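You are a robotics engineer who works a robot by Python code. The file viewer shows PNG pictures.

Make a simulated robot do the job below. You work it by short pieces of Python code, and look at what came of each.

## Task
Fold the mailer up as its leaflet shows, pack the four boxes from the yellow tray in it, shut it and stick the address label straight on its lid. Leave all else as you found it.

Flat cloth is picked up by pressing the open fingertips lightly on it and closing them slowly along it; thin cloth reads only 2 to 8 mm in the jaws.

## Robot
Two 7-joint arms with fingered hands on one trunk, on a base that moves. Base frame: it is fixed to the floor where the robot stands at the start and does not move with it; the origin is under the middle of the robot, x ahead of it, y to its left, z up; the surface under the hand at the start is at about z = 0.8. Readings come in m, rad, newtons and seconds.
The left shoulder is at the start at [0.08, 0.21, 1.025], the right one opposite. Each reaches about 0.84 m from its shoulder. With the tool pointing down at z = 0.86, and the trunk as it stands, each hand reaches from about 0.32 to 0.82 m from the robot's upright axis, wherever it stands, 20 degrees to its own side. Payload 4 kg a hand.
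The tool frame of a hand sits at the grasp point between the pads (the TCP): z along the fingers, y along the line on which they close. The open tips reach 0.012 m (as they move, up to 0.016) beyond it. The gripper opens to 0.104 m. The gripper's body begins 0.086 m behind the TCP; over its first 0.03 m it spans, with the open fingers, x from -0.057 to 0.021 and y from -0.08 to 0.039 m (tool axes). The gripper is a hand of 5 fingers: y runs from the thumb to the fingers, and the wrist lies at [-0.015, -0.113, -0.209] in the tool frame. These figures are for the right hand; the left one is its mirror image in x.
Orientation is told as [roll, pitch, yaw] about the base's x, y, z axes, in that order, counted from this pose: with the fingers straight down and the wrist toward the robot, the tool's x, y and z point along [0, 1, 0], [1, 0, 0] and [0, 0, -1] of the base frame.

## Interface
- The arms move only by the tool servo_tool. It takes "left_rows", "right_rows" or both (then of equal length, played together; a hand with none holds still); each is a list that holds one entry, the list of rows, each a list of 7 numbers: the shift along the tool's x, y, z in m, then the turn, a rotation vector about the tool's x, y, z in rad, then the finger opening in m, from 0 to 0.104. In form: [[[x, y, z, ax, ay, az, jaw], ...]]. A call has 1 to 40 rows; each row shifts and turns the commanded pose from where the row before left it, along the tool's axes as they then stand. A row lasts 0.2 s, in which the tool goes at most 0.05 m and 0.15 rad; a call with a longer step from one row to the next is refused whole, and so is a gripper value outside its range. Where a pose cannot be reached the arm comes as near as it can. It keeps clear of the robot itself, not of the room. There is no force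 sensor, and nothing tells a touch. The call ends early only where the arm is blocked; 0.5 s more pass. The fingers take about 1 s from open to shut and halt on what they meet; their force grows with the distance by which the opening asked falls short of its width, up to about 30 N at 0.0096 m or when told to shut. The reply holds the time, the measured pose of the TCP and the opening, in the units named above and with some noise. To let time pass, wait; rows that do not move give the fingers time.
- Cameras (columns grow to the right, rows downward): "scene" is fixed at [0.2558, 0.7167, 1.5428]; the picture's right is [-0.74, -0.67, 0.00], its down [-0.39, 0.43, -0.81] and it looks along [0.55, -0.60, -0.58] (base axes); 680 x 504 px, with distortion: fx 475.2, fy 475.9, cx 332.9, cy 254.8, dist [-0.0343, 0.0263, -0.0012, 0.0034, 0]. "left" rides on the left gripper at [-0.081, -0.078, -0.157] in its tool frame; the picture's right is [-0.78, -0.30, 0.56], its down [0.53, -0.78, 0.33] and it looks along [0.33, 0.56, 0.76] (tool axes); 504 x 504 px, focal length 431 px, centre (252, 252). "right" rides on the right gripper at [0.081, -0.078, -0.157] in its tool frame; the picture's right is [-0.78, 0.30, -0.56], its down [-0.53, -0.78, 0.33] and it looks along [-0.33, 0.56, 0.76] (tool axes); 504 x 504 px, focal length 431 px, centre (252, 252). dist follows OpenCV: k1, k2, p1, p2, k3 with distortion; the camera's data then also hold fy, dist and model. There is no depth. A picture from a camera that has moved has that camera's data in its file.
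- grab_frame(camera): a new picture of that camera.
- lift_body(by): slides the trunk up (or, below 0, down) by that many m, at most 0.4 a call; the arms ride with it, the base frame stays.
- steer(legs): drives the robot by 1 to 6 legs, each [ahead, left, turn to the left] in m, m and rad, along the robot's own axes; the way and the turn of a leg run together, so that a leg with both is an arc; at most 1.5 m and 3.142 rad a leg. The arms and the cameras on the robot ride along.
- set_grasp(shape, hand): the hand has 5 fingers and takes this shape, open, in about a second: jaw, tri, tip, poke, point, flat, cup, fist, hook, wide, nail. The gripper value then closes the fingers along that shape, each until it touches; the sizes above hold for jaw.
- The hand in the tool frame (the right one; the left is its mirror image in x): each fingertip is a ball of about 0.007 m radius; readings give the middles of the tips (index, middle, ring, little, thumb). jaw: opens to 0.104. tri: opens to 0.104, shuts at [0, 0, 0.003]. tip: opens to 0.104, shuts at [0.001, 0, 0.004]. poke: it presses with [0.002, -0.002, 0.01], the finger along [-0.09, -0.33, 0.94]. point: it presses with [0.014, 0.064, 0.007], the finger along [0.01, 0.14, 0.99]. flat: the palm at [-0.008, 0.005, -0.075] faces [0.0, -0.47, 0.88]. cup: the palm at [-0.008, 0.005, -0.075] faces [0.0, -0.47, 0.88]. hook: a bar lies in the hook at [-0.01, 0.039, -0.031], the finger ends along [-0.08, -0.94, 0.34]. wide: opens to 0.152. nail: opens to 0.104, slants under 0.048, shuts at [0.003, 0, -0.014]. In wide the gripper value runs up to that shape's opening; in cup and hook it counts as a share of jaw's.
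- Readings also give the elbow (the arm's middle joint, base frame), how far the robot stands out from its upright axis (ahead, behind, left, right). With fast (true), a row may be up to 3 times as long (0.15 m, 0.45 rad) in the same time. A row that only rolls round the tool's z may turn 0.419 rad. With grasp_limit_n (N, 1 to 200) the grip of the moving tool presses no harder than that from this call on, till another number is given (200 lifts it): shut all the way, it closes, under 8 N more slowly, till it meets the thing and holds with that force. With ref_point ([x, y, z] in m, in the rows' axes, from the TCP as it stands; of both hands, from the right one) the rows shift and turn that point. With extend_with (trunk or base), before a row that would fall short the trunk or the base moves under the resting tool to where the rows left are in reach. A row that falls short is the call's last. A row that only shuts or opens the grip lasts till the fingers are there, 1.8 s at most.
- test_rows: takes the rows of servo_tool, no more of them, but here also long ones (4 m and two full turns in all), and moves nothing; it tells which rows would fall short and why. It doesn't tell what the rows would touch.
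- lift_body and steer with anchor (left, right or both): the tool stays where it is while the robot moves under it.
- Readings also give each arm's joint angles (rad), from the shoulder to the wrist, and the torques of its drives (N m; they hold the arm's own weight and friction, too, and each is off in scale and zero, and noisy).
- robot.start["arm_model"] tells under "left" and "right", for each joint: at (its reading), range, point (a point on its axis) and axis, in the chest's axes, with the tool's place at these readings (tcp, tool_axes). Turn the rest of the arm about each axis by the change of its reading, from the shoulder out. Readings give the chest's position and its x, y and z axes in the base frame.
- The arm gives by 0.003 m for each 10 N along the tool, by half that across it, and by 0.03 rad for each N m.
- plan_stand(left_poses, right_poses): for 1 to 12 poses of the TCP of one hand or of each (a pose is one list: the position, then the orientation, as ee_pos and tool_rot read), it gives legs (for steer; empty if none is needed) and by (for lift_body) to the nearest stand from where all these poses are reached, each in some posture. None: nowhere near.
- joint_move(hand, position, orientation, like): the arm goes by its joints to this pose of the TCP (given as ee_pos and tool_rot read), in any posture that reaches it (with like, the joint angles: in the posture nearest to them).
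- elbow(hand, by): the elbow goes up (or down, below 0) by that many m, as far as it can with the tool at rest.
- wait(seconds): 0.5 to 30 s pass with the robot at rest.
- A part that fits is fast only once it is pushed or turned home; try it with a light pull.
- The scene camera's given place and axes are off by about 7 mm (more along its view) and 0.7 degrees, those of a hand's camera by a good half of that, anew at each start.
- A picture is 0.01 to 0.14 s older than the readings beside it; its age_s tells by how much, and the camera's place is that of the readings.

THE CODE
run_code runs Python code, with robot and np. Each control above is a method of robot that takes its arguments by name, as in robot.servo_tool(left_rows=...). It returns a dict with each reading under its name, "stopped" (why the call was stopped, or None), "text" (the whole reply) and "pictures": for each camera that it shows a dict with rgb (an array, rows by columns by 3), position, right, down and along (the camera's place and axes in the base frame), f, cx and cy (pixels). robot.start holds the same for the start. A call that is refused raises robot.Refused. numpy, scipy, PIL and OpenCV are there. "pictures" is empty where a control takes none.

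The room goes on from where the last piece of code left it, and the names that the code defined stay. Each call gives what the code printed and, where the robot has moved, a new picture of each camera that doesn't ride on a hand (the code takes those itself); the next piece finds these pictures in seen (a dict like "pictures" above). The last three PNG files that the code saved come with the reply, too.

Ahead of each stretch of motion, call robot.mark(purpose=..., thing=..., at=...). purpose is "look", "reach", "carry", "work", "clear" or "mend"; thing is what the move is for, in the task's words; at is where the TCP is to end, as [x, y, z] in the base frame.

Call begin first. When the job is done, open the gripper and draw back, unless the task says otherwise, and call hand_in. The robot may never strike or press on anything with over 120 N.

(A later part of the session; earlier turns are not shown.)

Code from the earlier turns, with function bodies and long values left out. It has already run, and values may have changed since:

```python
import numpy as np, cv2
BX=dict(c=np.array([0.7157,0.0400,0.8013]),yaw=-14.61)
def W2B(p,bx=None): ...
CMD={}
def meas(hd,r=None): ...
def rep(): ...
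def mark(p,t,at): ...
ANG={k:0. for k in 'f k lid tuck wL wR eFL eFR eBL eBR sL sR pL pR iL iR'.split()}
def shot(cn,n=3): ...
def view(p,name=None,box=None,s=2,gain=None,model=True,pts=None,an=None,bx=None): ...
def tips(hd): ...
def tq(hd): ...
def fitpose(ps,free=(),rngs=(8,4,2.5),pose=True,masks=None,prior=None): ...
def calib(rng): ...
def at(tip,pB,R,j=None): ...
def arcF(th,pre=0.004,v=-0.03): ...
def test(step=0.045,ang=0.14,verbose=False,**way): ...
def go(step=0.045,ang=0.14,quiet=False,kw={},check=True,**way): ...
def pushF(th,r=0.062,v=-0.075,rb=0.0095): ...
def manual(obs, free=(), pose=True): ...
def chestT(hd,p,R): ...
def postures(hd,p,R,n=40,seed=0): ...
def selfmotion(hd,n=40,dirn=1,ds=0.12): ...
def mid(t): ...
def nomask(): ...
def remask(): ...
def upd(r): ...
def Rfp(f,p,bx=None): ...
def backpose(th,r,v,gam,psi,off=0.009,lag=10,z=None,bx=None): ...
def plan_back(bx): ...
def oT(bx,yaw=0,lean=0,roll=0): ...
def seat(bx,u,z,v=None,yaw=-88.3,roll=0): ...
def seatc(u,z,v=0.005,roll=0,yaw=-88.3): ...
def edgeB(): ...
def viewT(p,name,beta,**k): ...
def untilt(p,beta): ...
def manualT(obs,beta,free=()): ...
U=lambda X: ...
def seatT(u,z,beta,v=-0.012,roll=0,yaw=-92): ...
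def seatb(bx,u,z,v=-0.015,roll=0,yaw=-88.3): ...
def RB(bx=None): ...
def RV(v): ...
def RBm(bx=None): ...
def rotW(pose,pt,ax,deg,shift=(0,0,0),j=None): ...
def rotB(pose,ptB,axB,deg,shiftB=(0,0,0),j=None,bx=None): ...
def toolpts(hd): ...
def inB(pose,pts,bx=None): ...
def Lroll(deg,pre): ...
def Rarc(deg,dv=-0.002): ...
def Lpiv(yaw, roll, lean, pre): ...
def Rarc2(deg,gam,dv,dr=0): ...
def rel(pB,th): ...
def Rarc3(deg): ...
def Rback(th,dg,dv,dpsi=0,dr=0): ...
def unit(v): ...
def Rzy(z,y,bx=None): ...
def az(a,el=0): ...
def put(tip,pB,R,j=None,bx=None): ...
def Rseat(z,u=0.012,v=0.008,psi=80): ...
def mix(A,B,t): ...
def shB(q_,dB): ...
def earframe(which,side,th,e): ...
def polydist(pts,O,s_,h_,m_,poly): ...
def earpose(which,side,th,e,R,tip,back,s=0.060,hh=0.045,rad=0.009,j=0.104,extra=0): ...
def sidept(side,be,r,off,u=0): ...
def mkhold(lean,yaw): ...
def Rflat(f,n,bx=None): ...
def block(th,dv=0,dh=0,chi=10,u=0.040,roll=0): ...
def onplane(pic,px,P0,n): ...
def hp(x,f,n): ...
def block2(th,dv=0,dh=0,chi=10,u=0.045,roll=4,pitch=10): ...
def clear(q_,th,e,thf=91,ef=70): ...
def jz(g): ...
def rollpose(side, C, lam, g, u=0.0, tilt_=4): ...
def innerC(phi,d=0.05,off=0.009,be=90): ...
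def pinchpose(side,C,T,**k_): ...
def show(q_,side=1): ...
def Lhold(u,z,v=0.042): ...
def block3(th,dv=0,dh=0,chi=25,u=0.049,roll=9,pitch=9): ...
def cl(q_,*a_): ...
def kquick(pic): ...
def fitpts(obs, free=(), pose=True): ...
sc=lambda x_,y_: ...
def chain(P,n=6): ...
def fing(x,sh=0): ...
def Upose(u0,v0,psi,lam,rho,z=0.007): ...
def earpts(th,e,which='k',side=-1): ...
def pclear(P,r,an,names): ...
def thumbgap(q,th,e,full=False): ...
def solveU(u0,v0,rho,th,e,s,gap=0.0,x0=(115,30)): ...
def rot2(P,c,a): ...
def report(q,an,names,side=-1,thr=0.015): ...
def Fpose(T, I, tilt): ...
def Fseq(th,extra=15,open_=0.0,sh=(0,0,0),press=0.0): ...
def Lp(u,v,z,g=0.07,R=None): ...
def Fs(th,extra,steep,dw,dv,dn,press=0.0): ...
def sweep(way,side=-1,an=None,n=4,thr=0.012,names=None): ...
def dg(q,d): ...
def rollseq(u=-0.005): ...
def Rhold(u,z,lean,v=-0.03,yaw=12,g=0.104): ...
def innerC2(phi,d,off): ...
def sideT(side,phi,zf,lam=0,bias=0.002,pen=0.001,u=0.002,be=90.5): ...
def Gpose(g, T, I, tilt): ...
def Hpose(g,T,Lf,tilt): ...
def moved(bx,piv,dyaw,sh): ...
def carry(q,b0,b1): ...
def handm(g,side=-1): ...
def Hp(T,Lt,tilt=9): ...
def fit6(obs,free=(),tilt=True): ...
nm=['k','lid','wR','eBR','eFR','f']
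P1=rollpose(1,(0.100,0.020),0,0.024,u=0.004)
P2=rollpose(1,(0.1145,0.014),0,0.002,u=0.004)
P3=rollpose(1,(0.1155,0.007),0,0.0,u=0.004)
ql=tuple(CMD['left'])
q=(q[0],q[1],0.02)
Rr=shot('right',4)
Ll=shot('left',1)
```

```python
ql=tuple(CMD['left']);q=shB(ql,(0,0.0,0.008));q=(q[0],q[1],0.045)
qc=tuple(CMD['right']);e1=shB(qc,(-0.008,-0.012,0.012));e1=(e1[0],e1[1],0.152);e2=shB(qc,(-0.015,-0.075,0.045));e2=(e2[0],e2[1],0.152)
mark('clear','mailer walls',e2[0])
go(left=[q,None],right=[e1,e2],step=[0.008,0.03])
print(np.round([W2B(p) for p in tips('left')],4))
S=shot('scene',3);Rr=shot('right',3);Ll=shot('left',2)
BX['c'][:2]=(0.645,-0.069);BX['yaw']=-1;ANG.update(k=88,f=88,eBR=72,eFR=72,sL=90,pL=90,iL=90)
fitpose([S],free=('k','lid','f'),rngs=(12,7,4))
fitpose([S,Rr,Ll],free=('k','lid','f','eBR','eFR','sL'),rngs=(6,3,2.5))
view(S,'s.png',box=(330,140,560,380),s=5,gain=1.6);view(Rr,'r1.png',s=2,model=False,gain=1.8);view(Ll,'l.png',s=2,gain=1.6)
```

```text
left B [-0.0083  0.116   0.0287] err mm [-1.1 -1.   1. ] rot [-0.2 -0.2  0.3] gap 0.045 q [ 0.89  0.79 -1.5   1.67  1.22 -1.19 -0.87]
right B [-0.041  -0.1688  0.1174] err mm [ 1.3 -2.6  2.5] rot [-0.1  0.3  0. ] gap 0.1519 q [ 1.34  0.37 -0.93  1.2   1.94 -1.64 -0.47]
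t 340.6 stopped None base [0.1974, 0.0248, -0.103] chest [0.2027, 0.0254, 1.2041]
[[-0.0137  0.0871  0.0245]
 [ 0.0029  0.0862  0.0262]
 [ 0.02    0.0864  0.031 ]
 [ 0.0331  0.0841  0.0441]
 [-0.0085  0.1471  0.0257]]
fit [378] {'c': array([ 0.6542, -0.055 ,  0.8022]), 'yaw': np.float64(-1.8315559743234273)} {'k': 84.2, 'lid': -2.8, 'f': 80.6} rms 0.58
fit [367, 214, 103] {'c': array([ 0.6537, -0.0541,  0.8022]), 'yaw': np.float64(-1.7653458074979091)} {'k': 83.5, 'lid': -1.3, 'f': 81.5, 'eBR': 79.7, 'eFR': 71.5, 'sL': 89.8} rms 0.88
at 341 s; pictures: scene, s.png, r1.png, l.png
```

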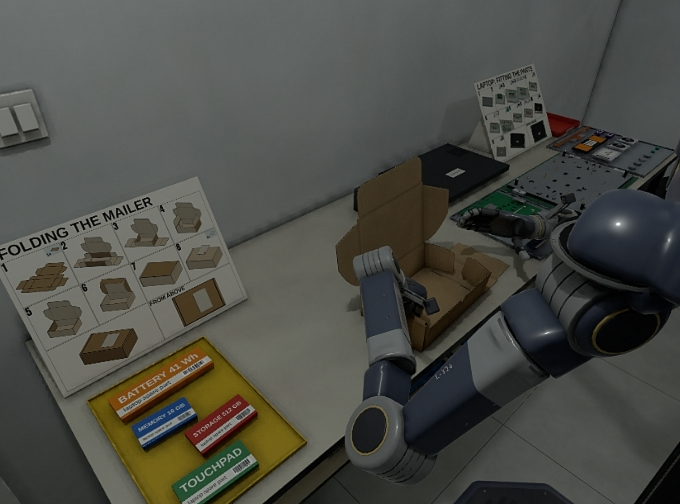

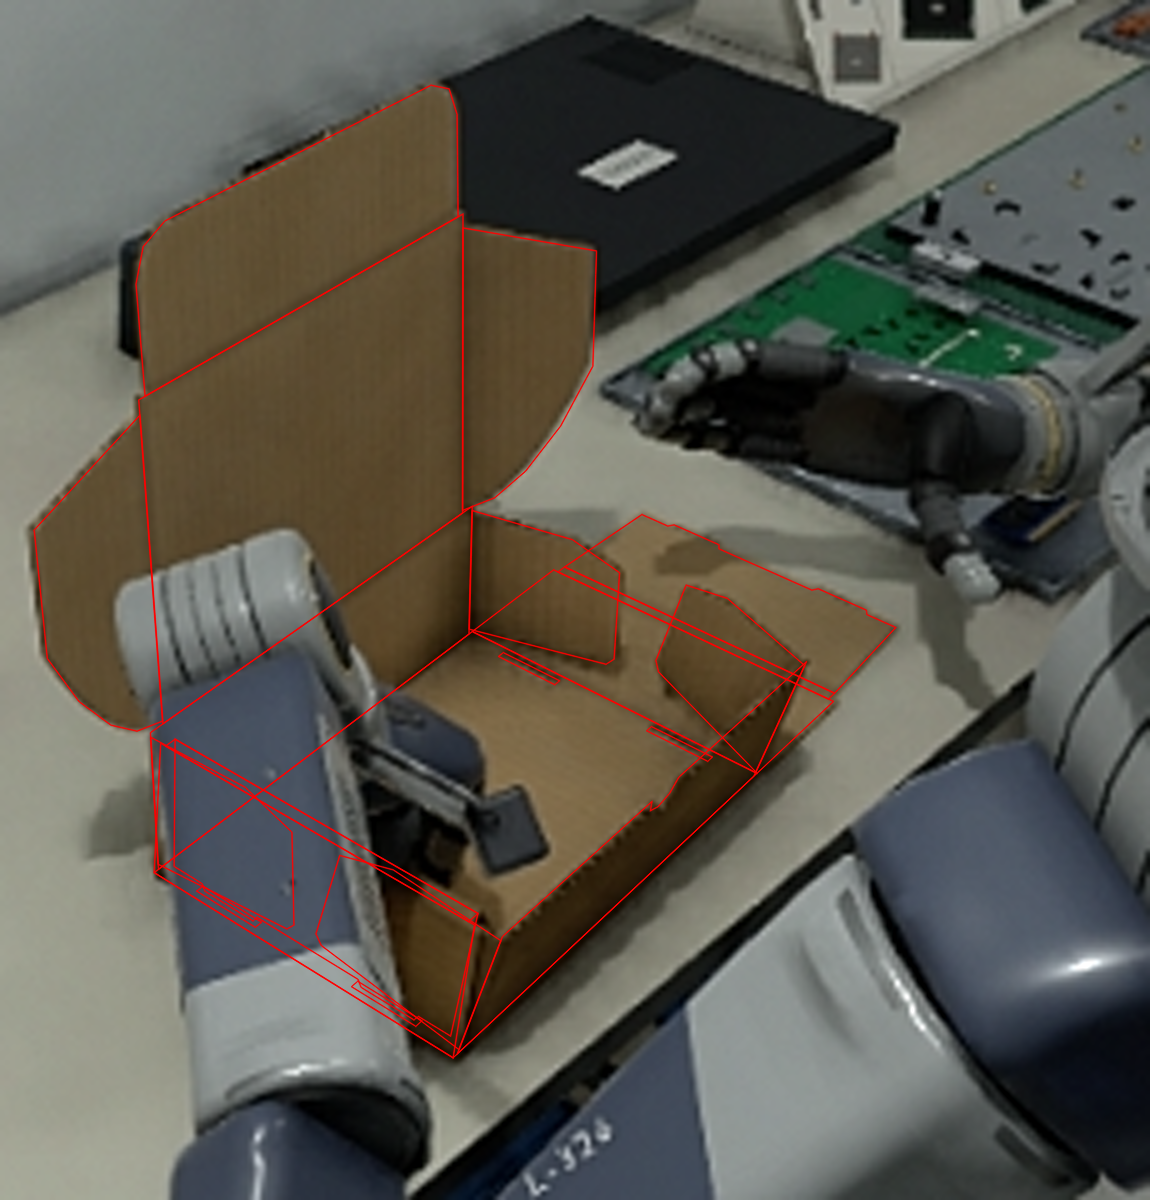

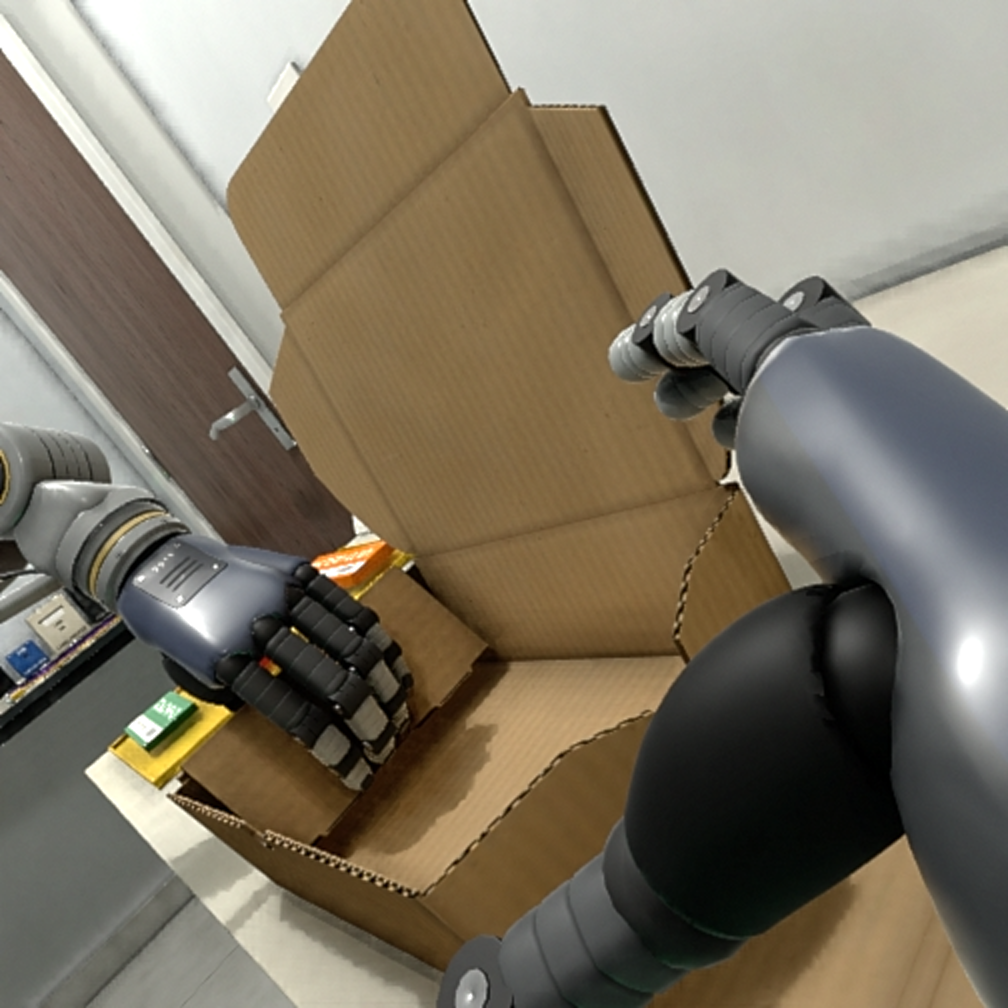

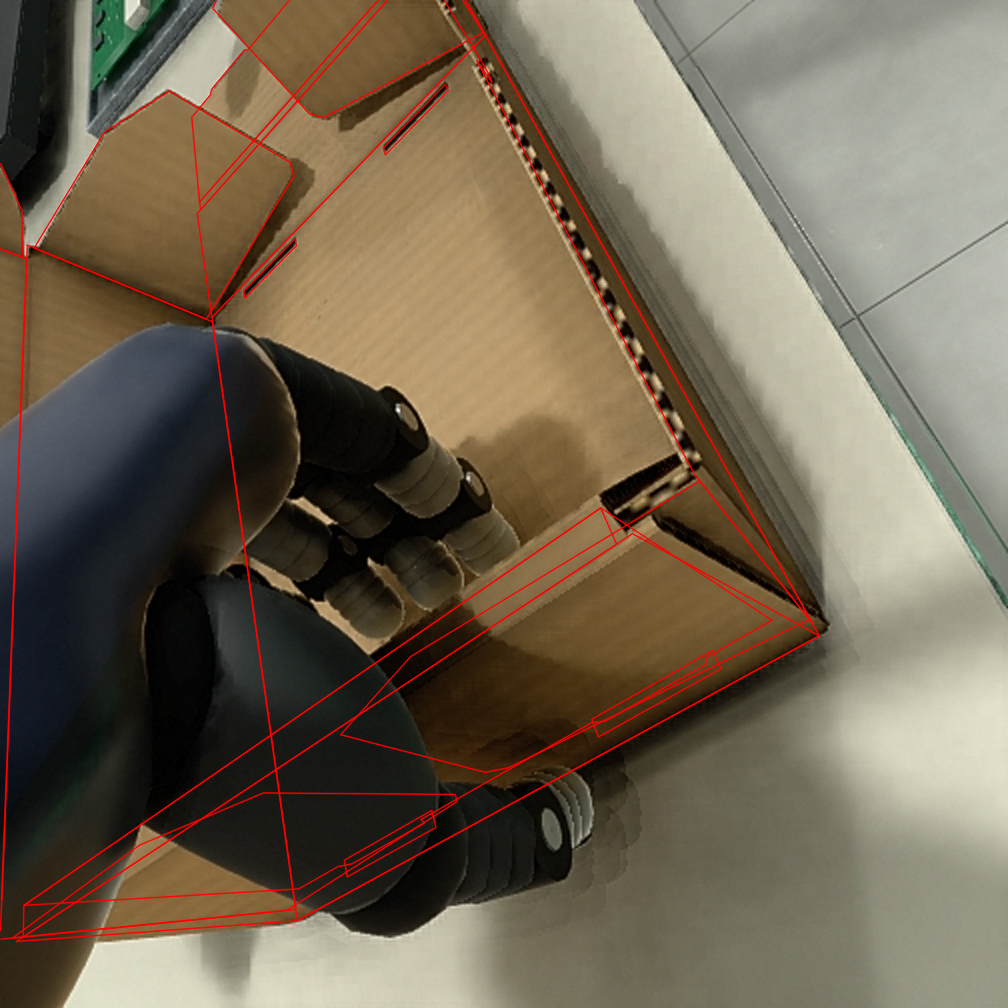

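```python
ANG.update(pL=53,iL=90)
print(np.round([W2B(p) for p in tips('left')],4));print(np.round([W2B(p) for p in tips('right')],4))
tl=11
Jm=Hp((-0.105,-0.150,0.066),(0.058,-0.128,0.098),tl)
J1=Hp((-0.098,-0.142,0.060),(0.066,-0.115,0.089),tl)
J2=Hp((-0.098,-0.142,0.058),(0.066,-0.115,0.080),tl)
J3=Hp((-0.108,-0.139,0.052),(0.055,-0.114,0.067),tl)
J4=Hp((-0.109,-0.136,0.046),(0.054,-0.113,0.056),tl)
for q,k_ in ((Jm,83.5),(J1,83.5),(J2,83.5),(J3,92)): print(round(q[2],3),report(q,dict(ANG,k=k_),nm))
sweep([tuple(CMD['right']),Jm,J1],names=nm,thr=0.008)
mark('mend','back wall',J4[0])
go(right=[Jm,J1,J2,J3,J4],step=[0.03,0.015,0.006,0.005,0.005],ang=0.07)
print(np.round([W2B(p) for p in tips('right')],4))
S=shot('scene',1);Ll=shot('left',1);ANG.update(k=92.5)
view(S,'s.png',box=(330,140,560,380),s=5,gain=1.6);view(Ll,'l.png',s=2,gain=1.6)
```

```text
[[-0.0288  0.0788  0.0245]
 [-0.0122  0.0781  0.0262]
 [ 0.0049  0.0786  0.031 ]
 [ 0.018   0.0764  0.0441]
 [-0.0244  0.1388  0.0257]]
[[ 0.025  -0.1786  0.1503]
 [ 0.0315 -0.1798  0.1355]
 [ 0.0375 -0.1842  0.1195]
 [ 0.0397 -0.2071  0.1039]
 [-0.13   -0.2052  0.093 ]]
0.152 r[wR:14@8] l[wR:5@5]
0.152 r[wR:13@8] l[wR:1@7 eBR:10@3] t[eFR:13@0 f:13@0]
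0.152 r[wR:11@8 eBR:12@9] l[wR:4@6 eBR:1@3] t[eFR:14@0 f:14@0]
0.151 r[wR:9@8 eBR:5@8] l[k:14@4 wR:8@4 eBR:-8@4]
0 1.0 l[wR:5@5]
1 0.25 l[wR:4@6]
1 0.5 l[wR:3@6]
1 0.75 l[wR:2@6]
1 1.0 l[wR:1@7]
left B [-0.024   0.1078  0.029 ] err mm [-1.3 -0.9  1.3] rot [-0.4 -0.1  0.3] gap 0.0466 q [ 0.89  0.79 -1.5   1.67  1.22 -1.19 -0.87]
right B [-0.0401 -0.1     0.078 ] err mm [-2.7 -1.1  9.6] rot [-0.5 -3.5  0.1] gap 0.1508 q [ 1.12  0.39 -0.99  1.12  1.94 -1.55 -0.65]
t 343.3 stopped None base [0.1974, 0.0248, -0.103] chest [0.2006, 0.0269, 1.2036]
[[ 0.0337 -0.0864  0.1156]
 [ 0.0411 -0.0868  0.1011]
 [ 0.0479 -0.0917  0.087 ]
 [ 0.0578 -0.1174  0.0732]
 [-0.1095 -0.1394  0.0523]]
at 343 s; pictures: scene, s.png, l.png
```

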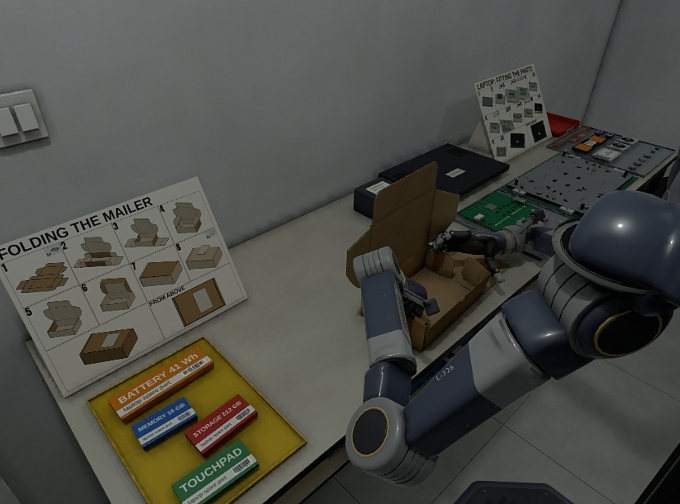

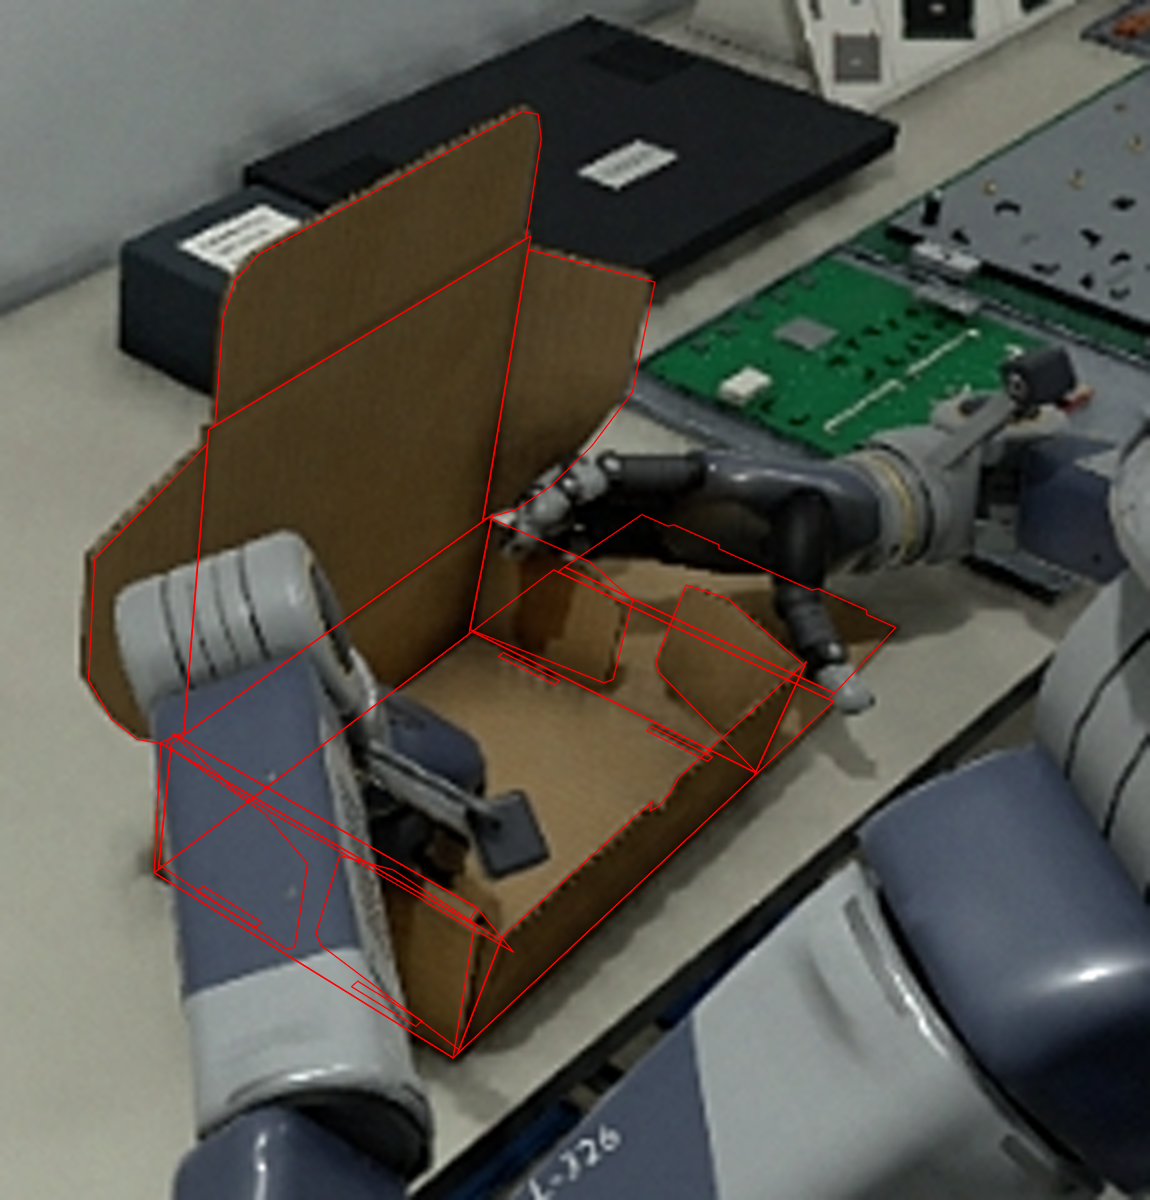

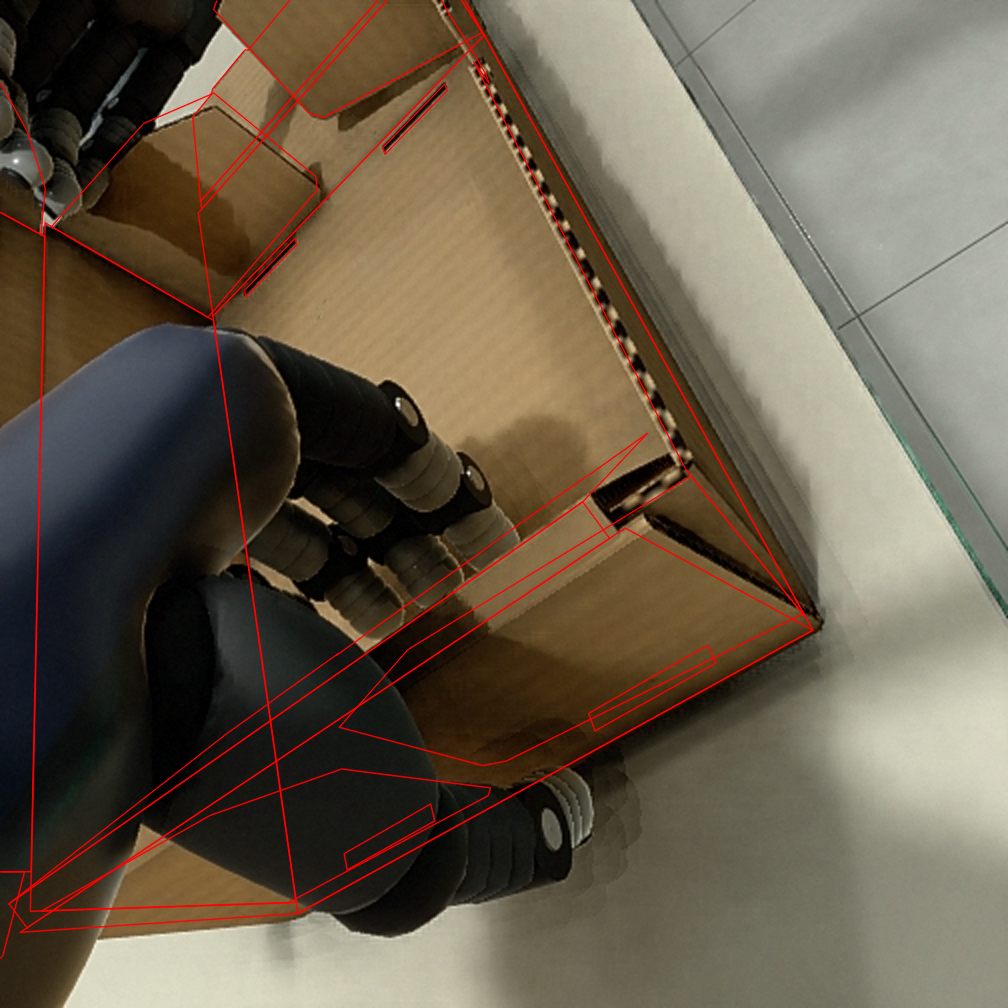

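```python
qc=tuple(CMD['right']); K1=rotB(qc,(0.057,-0.125,0.07),(0,0,1),-9,shiftB=(0,0.001,-0.003),j=0.152); K2=dg(K1,-0.013)
mark("work","mailer front wall",list(K2[0]))
go(right=[K1,K2],step=0.004,ang=0.04)
S=shot('scene',1); Rr=shot('right',1); Ll=shot('left',1)
rep()
print(np.round([W2B(t) for t in tips('right')],4)); print(np.round([W2B(t) for t in tips('left')],4))
view(S,'s.png',box=(330,140,560,380),s=5,gain=1.6)
view(Rr,'r.png',s=2,gain=1.3); view(Ll,'l.png',s=2,gain=1.3)
import inspect
```

```text
left B [-0.0253  0.1101  0.0294] err mm [-2.6  1.3  1.7] rot [-0.3 -0.2  0.2] gap 0.0467 q [ 0.89  0.79 -1.5   1.67  1.22 -1.19 -0.87]
right B [-0.0285 -0.0861  0.0782] err mm [-2.5 -3.8 10.8] rot [-1.6 -3.7 -0.3] gap 0.1503 q [ 1.22  0.24 -0.98  1.26  1.82 -1.43 -0.62]
t 345.2 stopped None base [0.1973, 0.0248, -0.103] chest [0.201, 0.0268, 1.2032]
left B [-0.0253  0.1101  0.0294] err mm [-2.6  1.3  1.7] rot [-0.3 -0.2  0.2] gap 0.0467 q [ 0.89  0.79 -1.5   1.67  1.22 -1.19 -0.87]
right B [-0.0285 -0.0861  0.0782] err mm [-2.5 -3.8 10.8] rot [-1.6 -3.7 -0.3] gap 0.1503 q [ 1.22  0.24 -0.98  1.26  1.82 -1.43 -0.62]
t 345.2 stopped None base [0.1973, 0.0248, -0.103] chest [0.201, 0.0268, 1.2032]
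[[ 0.044  -0.0835  0.1152]
 [ 0.0509 -0.0857  0.0994]
 [ 0.0546 -0.0879  0.0842]
 [ 0.0582 -0.1143  0.0748]
 [-0.1014 -0.1134  0.0516]]
[[-0.0318  0.0809  0.0256]
 [-0.0137  0.0805  0.027 ]
 [ 0.0034  0.0809  0.0317]
 [ 0.0165  0.0787  0.0448]
 [-0.0243  0.1427  0.0264]]
at 345 s; pictures: scene, s.png, r.png, l.png
```

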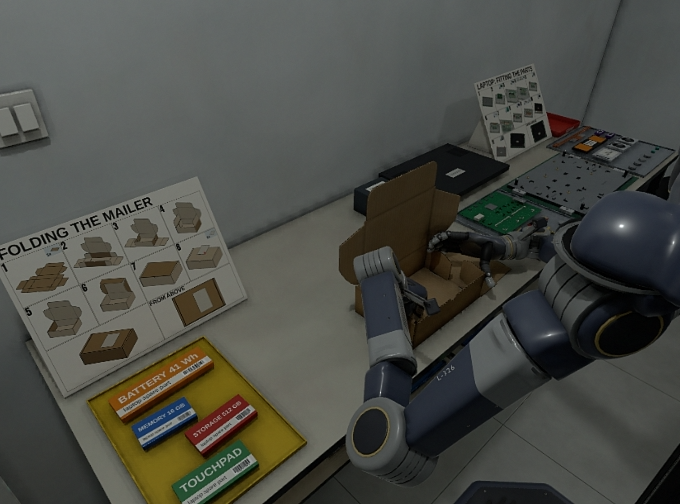

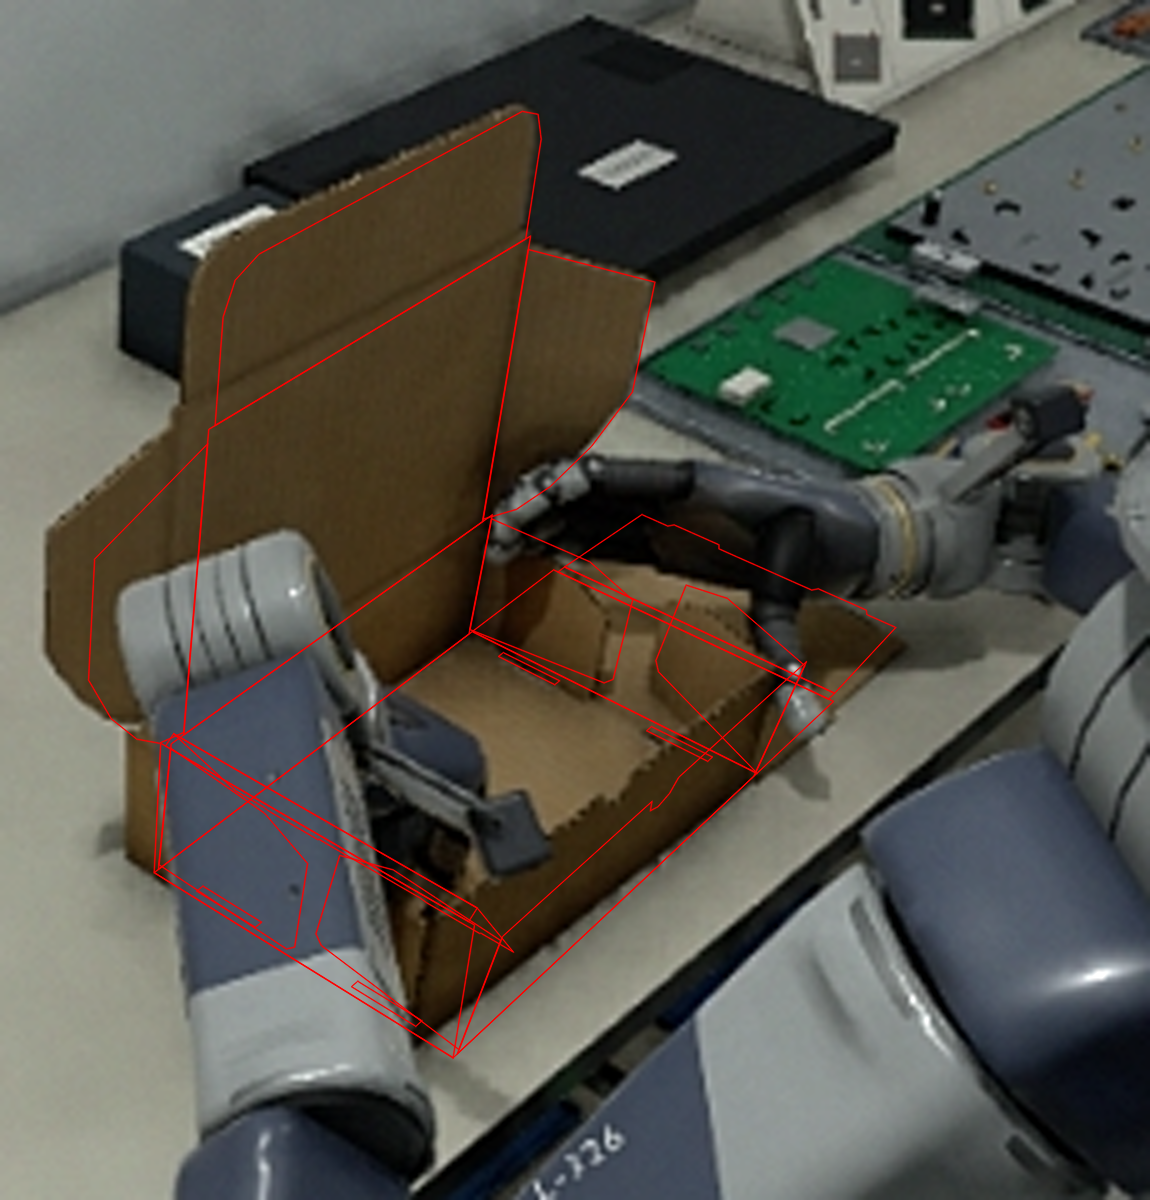

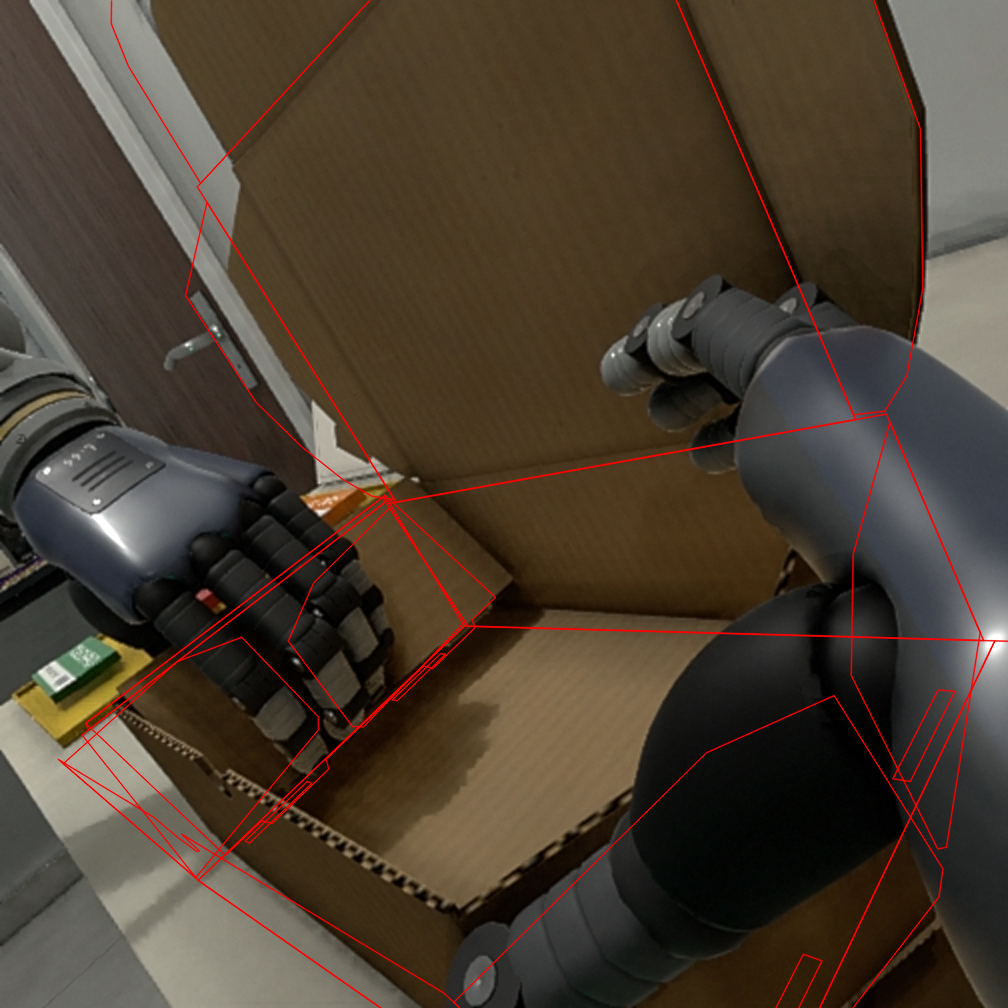

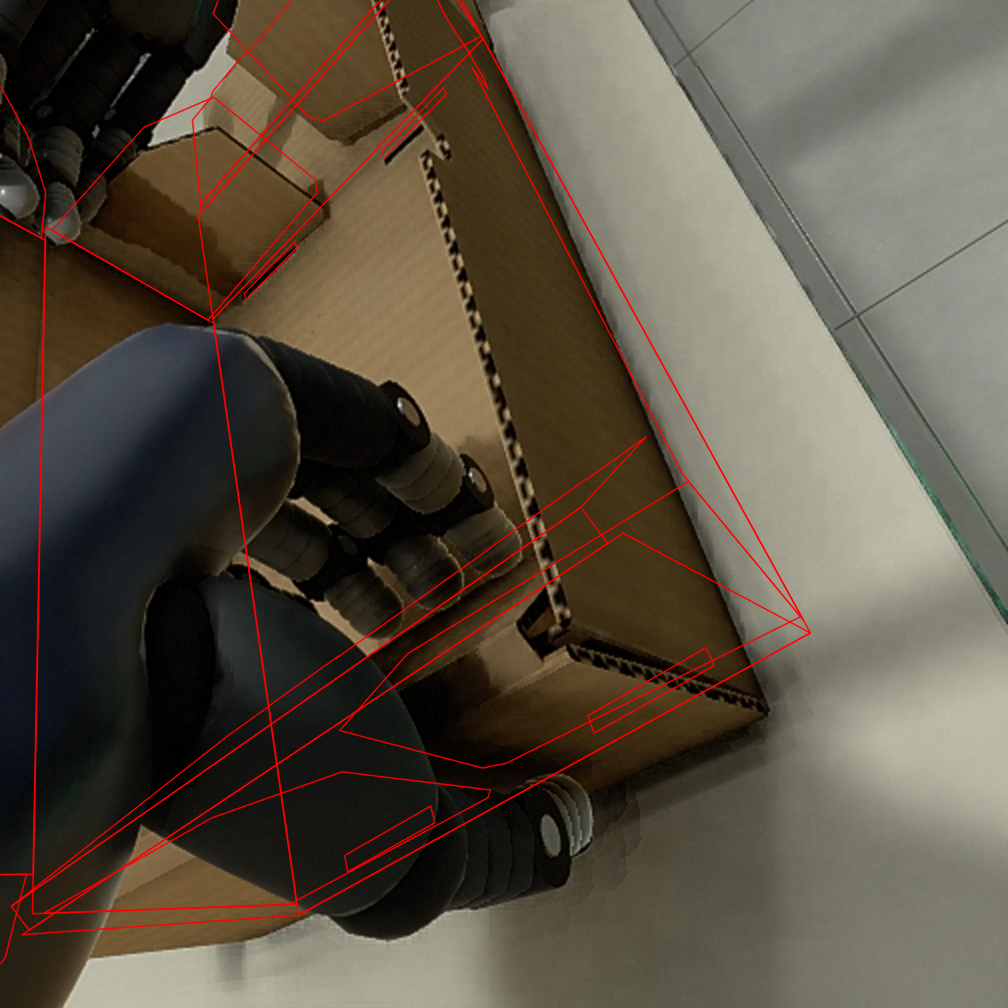

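```python
print(BX, ANG)
b0={k:(v.copy() if hasattr(v,'copy') else v) for k,v in BX.items()}
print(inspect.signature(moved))
bn=moved(BX,(0.08,-0.12,0),-6.0,(0,0,0))
print(bn)
BX.update(bn); ANG['f']=89; ANG['k']=91
fitpose([S],rngs=(14,8,4))
print(BX)
fitpose([S,Rr,Ll],free=('f','k'),rngs=(8,4,2.5))
print(BX,ANG)
view(S,'s.png',box=(330,140,560,380),s=5,gain=1.6)
view(Rr,'r.png',s=2,gain=1.3); view(Ll,'l.png',s=2,gain=1.3)
print(np.round([W2B(t) for t in tips('right')],4)); print(np.round([W2B(t) for t in tips('left')],4))
```

```text
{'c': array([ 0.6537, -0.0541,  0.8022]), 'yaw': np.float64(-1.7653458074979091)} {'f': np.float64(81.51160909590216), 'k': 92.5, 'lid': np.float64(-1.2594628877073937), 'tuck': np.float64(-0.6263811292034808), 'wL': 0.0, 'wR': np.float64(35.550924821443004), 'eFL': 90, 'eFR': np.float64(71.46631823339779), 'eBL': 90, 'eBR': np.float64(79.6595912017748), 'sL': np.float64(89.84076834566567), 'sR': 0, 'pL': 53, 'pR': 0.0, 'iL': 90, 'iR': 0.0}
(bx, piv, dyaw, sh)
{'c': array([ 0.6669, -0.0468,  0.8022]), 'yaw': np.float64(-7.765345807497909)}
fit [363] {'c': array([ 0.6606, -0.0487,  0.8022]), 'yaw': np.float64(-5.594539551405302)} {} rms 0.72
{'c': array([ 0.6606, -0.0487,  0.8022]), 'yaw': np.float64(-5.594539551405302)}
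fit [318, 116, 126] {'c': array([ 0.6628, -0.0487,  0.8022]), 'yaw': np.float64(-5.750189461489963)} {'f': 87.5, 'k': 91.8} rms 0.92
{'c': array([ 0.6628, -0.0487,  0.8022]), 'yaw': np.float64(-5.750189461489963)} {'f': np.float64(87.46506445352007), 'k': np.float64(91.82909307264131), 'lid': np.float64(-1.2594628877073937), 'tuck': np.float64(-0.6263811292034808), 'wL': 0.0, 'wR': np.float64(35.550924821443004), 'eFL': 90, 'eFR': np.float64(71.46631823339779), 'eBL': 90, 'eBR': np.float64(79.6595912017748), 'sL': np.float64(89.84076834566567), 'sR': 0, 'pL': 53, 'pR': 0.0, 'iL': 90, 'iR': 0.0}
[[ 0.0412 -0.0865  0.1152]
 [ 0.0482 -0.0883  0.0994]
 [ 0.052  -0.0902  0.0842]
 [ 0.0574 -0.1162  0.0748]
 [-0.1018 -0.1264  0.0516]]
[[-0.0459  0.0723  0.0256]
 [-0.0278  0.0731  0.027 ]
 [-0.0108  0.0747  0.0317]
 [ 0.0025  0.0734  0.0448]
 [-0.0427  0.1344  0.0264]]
at 345 s; pictures: s.png, r.png, l.png
```

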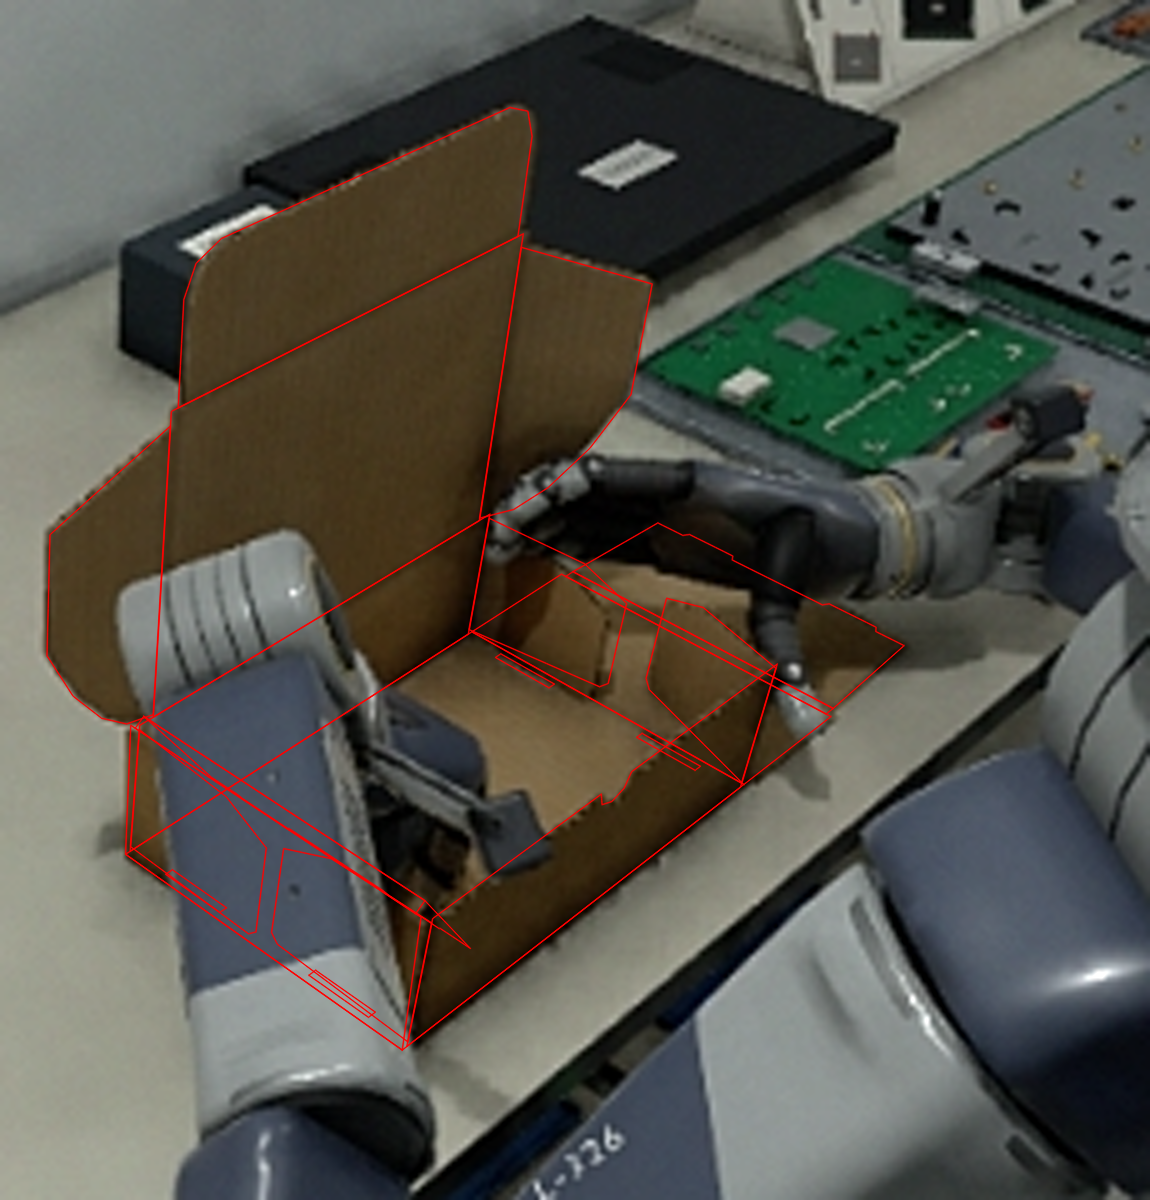

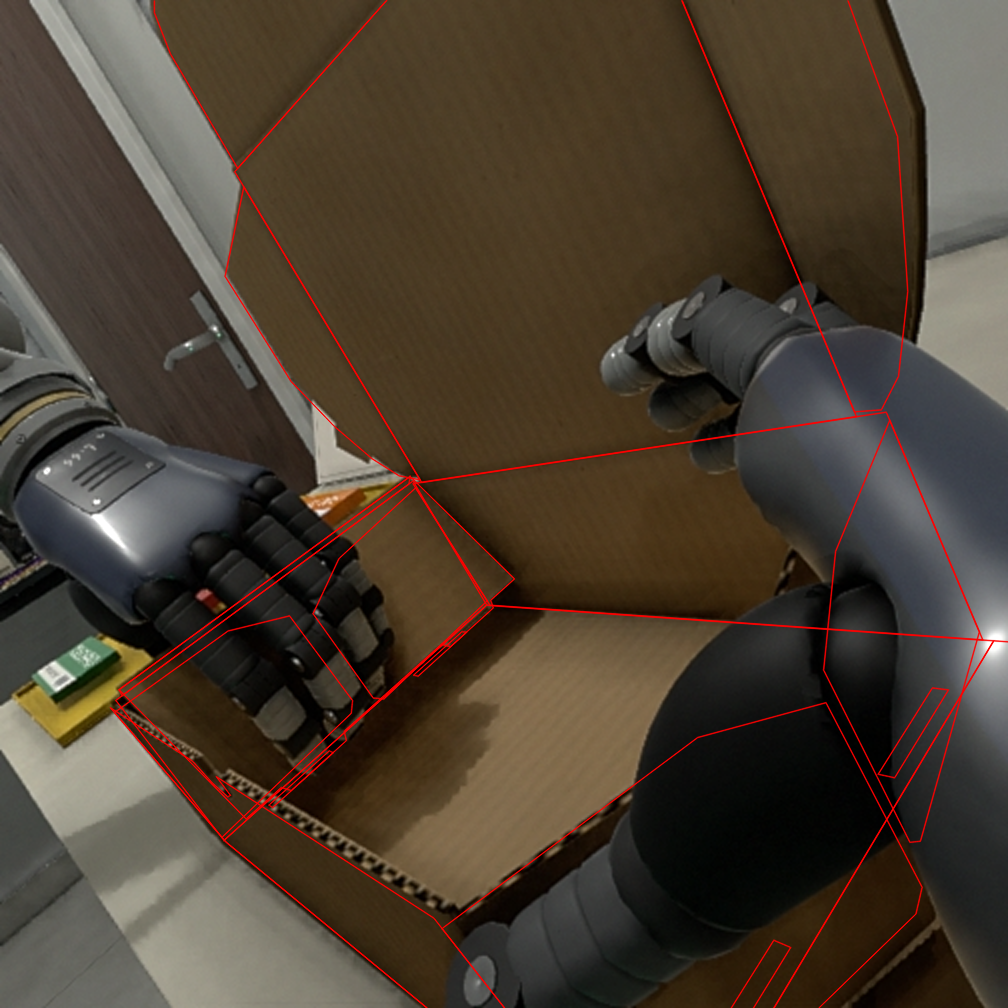

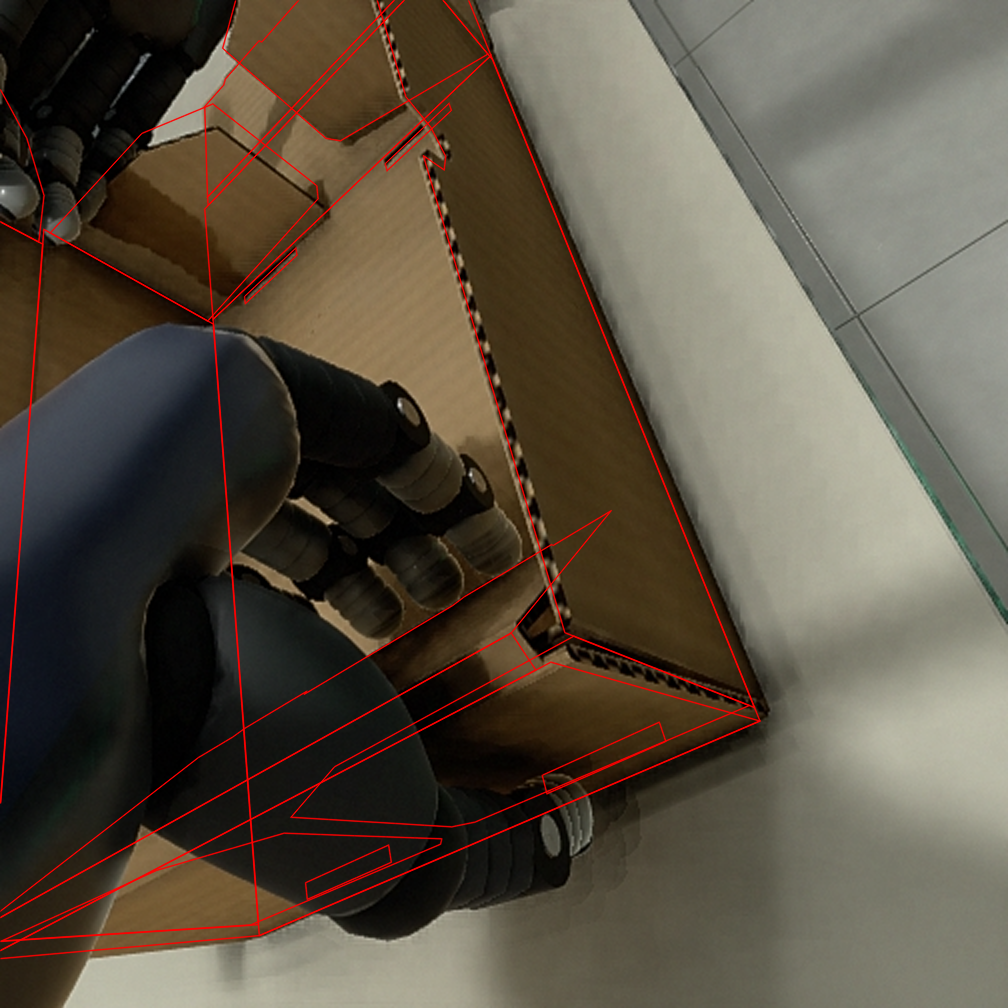

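```python
print(inB(tuple(CMD['left'])) if True else '')
def ptsB(q,side):
    p,R,j=q
    g=j
    sgn=-1 if side==1 else 1
    T=np.array([[0.006*sgn,0.007+g/2,0.004],[-0.011*sgn,0.007+g/2,0.004],[-0.027*sgn,0.008+g/2,0],[0,-0.008-g/2,0.003]])
    return np.round([W2B(p+R@t) for t in T],4)
print(ptsB(tuple(CMD['left']),1), np.round(RBm().T@CMD['left'][1],3))
for phi,zf,lam in ((145,0.028,0),(160,0.028,0),(170,0.024,0),(180,0.02,0)):
    q=sideT(1,phi,zf,lam,bias=0.001,u=-0.015)
    print(phi,round(q[2],4)); print(ptsB(q,1)); 
print(np.round(RBm().T@q[1],3))
q=rollpose(1,(0.1145,0.014),0,0.002,u=-0.015); print(ptsB(q,1))
q=rollpose(1,(0.1155,0.007),0,0.0,u=-0.015); print(ptsB(q,1))
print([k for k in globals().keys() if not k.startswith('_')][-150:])
```

```text
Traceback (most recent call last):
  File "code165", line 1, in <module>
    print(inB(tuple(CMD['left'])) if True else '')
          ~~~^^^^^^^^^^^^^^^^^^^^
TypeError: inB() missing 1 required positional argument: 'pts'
at 345 s; pictures: none, as the robot has not moved
```

```python
def ptsB(q,side):
    p,R,j=q
    g=j
    sgn=-1 if side==1 else 1
    T=np.array([[0.006*sgn,0.007+g/2,0.004],[-0.011*sgn,0.007+g/2,0.004],[-0.027*sgn,0.008+g/2,0],[0,-0.008-g/2,0.003]])
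    return np.round([W2B(p+R@t) for t in T],4)
print(ptsB(tuple(CMD['left']),1), np.round(RBm().T@CMD['left'][1],3))
for phi,zf,lam in ((145,0.028,0),(160,0.028,0),(170,0.024,0),(180,0.02,0)):
    q=sideT(1,phi,zf,lam,bias=0.001,u=-0.015)
    print(phi,round(q[2],4)); print(ptsB(q,1)); 
print(np.round(RBm().T@q[1],3))
q=rollpose(1,(0.1145,0.014),0,0.002,u=-0.015); print(ptsB(q,1))
q=rollpose(1,(0.1155,0.007),0,0.0,u=-0.015); print(ptsB(q,1))
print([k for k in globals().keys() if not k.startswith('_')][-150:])
```

```text
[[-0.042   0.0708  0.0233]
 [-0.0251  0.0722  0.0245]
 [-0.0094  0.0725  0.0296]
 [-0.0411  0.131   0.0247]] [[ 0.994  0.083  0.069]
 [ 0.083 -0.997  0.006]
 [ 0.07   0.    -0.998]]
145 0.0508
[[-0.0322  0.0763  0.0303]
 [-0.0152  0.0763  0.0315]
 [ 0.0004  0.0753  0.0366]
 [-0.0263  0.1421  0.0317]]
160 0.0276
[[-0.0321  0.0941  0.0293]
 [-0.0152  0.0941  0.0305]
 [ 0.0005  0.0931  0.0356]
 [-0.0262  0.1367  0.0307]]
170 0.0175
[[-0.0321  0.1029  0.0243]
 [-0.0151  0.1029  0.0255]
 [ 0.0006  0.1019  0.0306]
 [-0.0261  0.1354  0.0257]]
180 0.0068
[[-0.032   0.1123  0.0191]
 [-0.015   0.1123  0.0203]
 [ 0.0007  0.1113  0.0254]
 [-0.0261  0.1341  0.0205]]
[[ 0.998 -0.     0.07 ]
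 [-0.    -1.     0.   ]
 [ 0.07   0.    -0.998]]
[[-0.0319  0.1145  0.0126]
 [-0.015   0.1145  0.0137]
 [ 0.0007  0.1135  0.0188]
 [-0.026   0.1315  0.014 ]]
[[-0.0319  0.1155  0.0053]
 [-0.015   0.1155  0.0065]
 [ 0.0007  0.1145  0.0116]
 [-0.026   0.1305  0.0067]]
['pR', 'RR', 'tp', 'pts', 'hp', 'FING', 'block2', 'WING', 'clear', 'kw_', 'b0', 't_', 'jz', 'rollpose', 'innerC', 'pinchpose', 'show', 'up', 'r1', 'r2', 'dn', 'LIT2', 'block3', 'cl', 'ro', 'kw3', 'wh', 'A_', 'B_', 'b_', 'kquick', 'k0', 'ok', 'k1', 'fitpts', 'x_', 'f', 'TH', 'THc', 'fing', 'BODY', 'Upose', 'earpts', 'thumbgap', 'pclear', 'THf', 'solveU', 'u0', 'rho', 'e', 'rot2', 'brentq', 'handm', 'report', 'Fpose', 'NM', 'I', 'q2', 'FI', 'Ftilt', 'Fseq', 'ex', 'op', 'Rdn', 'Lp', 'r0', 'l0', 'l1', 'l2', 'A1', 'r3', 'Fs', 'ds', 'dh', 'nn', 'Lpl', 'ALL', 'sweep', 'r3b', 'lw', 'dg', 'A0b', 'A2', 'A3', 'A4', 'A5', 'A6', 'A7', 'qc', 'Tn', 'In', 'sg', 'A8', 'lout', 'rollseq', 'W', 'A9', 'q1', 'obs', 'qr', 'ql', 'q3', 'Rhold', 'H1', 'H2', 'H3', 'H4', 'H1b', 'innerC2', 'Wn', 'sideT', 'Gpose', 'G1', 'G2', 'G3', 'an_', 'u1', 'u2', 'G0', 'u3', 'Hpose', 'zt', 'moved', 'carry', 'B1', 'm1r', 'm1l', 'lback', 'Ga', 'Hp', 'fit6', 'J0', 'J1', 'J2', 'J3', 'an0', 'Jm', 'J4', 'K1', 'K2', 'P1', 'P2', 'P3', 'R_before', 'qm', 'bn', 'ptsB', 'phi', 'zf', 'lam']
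at 345 s; pictures: none, as the robot has not moved
```

```python
U0=-0.015
P1=sideT(1,160,0.028,0,bias=0.001,u=U0); P2=sideT(1,170,0.024,0,bias=0.001,u=U0); P3=rollpose(1,(0.1140,0.022),0,0.002,u=U0)
P4=rollpose(1,(0.1150,0.013),0,0.0,u=U0)
mark("work","mailer left inner wall",list(P4[0]))
go(left=[P1,P2,P3,P4],step=0.005,ang=0.04)
S=shot('scene',1); Rr=shot('right',1); Ll=shot('left',1)
print(np.round([W2B(t) for t in tips('right')],4)); print(np.round([W2B(t) for t in tips('left')],4))
ANG.update(pL=90,iL=90,sL=90)
view(S,'s.png',box=(330,140,560,380),s=5,gain=1.6)
view(Rr,'r.png',box=(40,220,300,440),s=4,gain=1.8,model=False); view(Ll,'l.png',s=2,gain=1.3)
```

```text
left B [-0.0296  0.1226  0.0265] err mm [-3.4  0.6 10.8] rot [-0.4 -0.7  0.1] gap 0.0099 q [ 0.89  0.82 -1.46  1.58  1.32 -1.23 -1.05]
right B [-0.0305 -0.0927  0.0784] err mm [-1.7 -2.5 11. ] rot [-1.3 -3.3 -0.4] gap 0.1457 q [ 1.21  0.24 -0.98  1.25  1.83 -1.42 -0.62]
t 347.7 stopped None base [0.1974, 0.0248, -0.103] chest [0.1998, 0.0271, 1.2035]
[[ 0.0378 -0.0838  0.1124]
 [ 0.0467 -0.0859  0.0982]
 [ 0.0488 -0.0878  0.0826]
 [ 0.0576 -0.1133  0.0731]
 [-0.0978 -0.1191  0.0525]]
[[-0.0372  0.1144  0.022 ]
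 [-0.0187  0.1123  0.0259]
 [-0.0029  0.1126  0.029 ]
 [ 0.012   0.1121  0.0426]
 [-0.0284  0.1313  0.0257]]
at 348 s; pictures: scene, s.png, r.png, l.png
```

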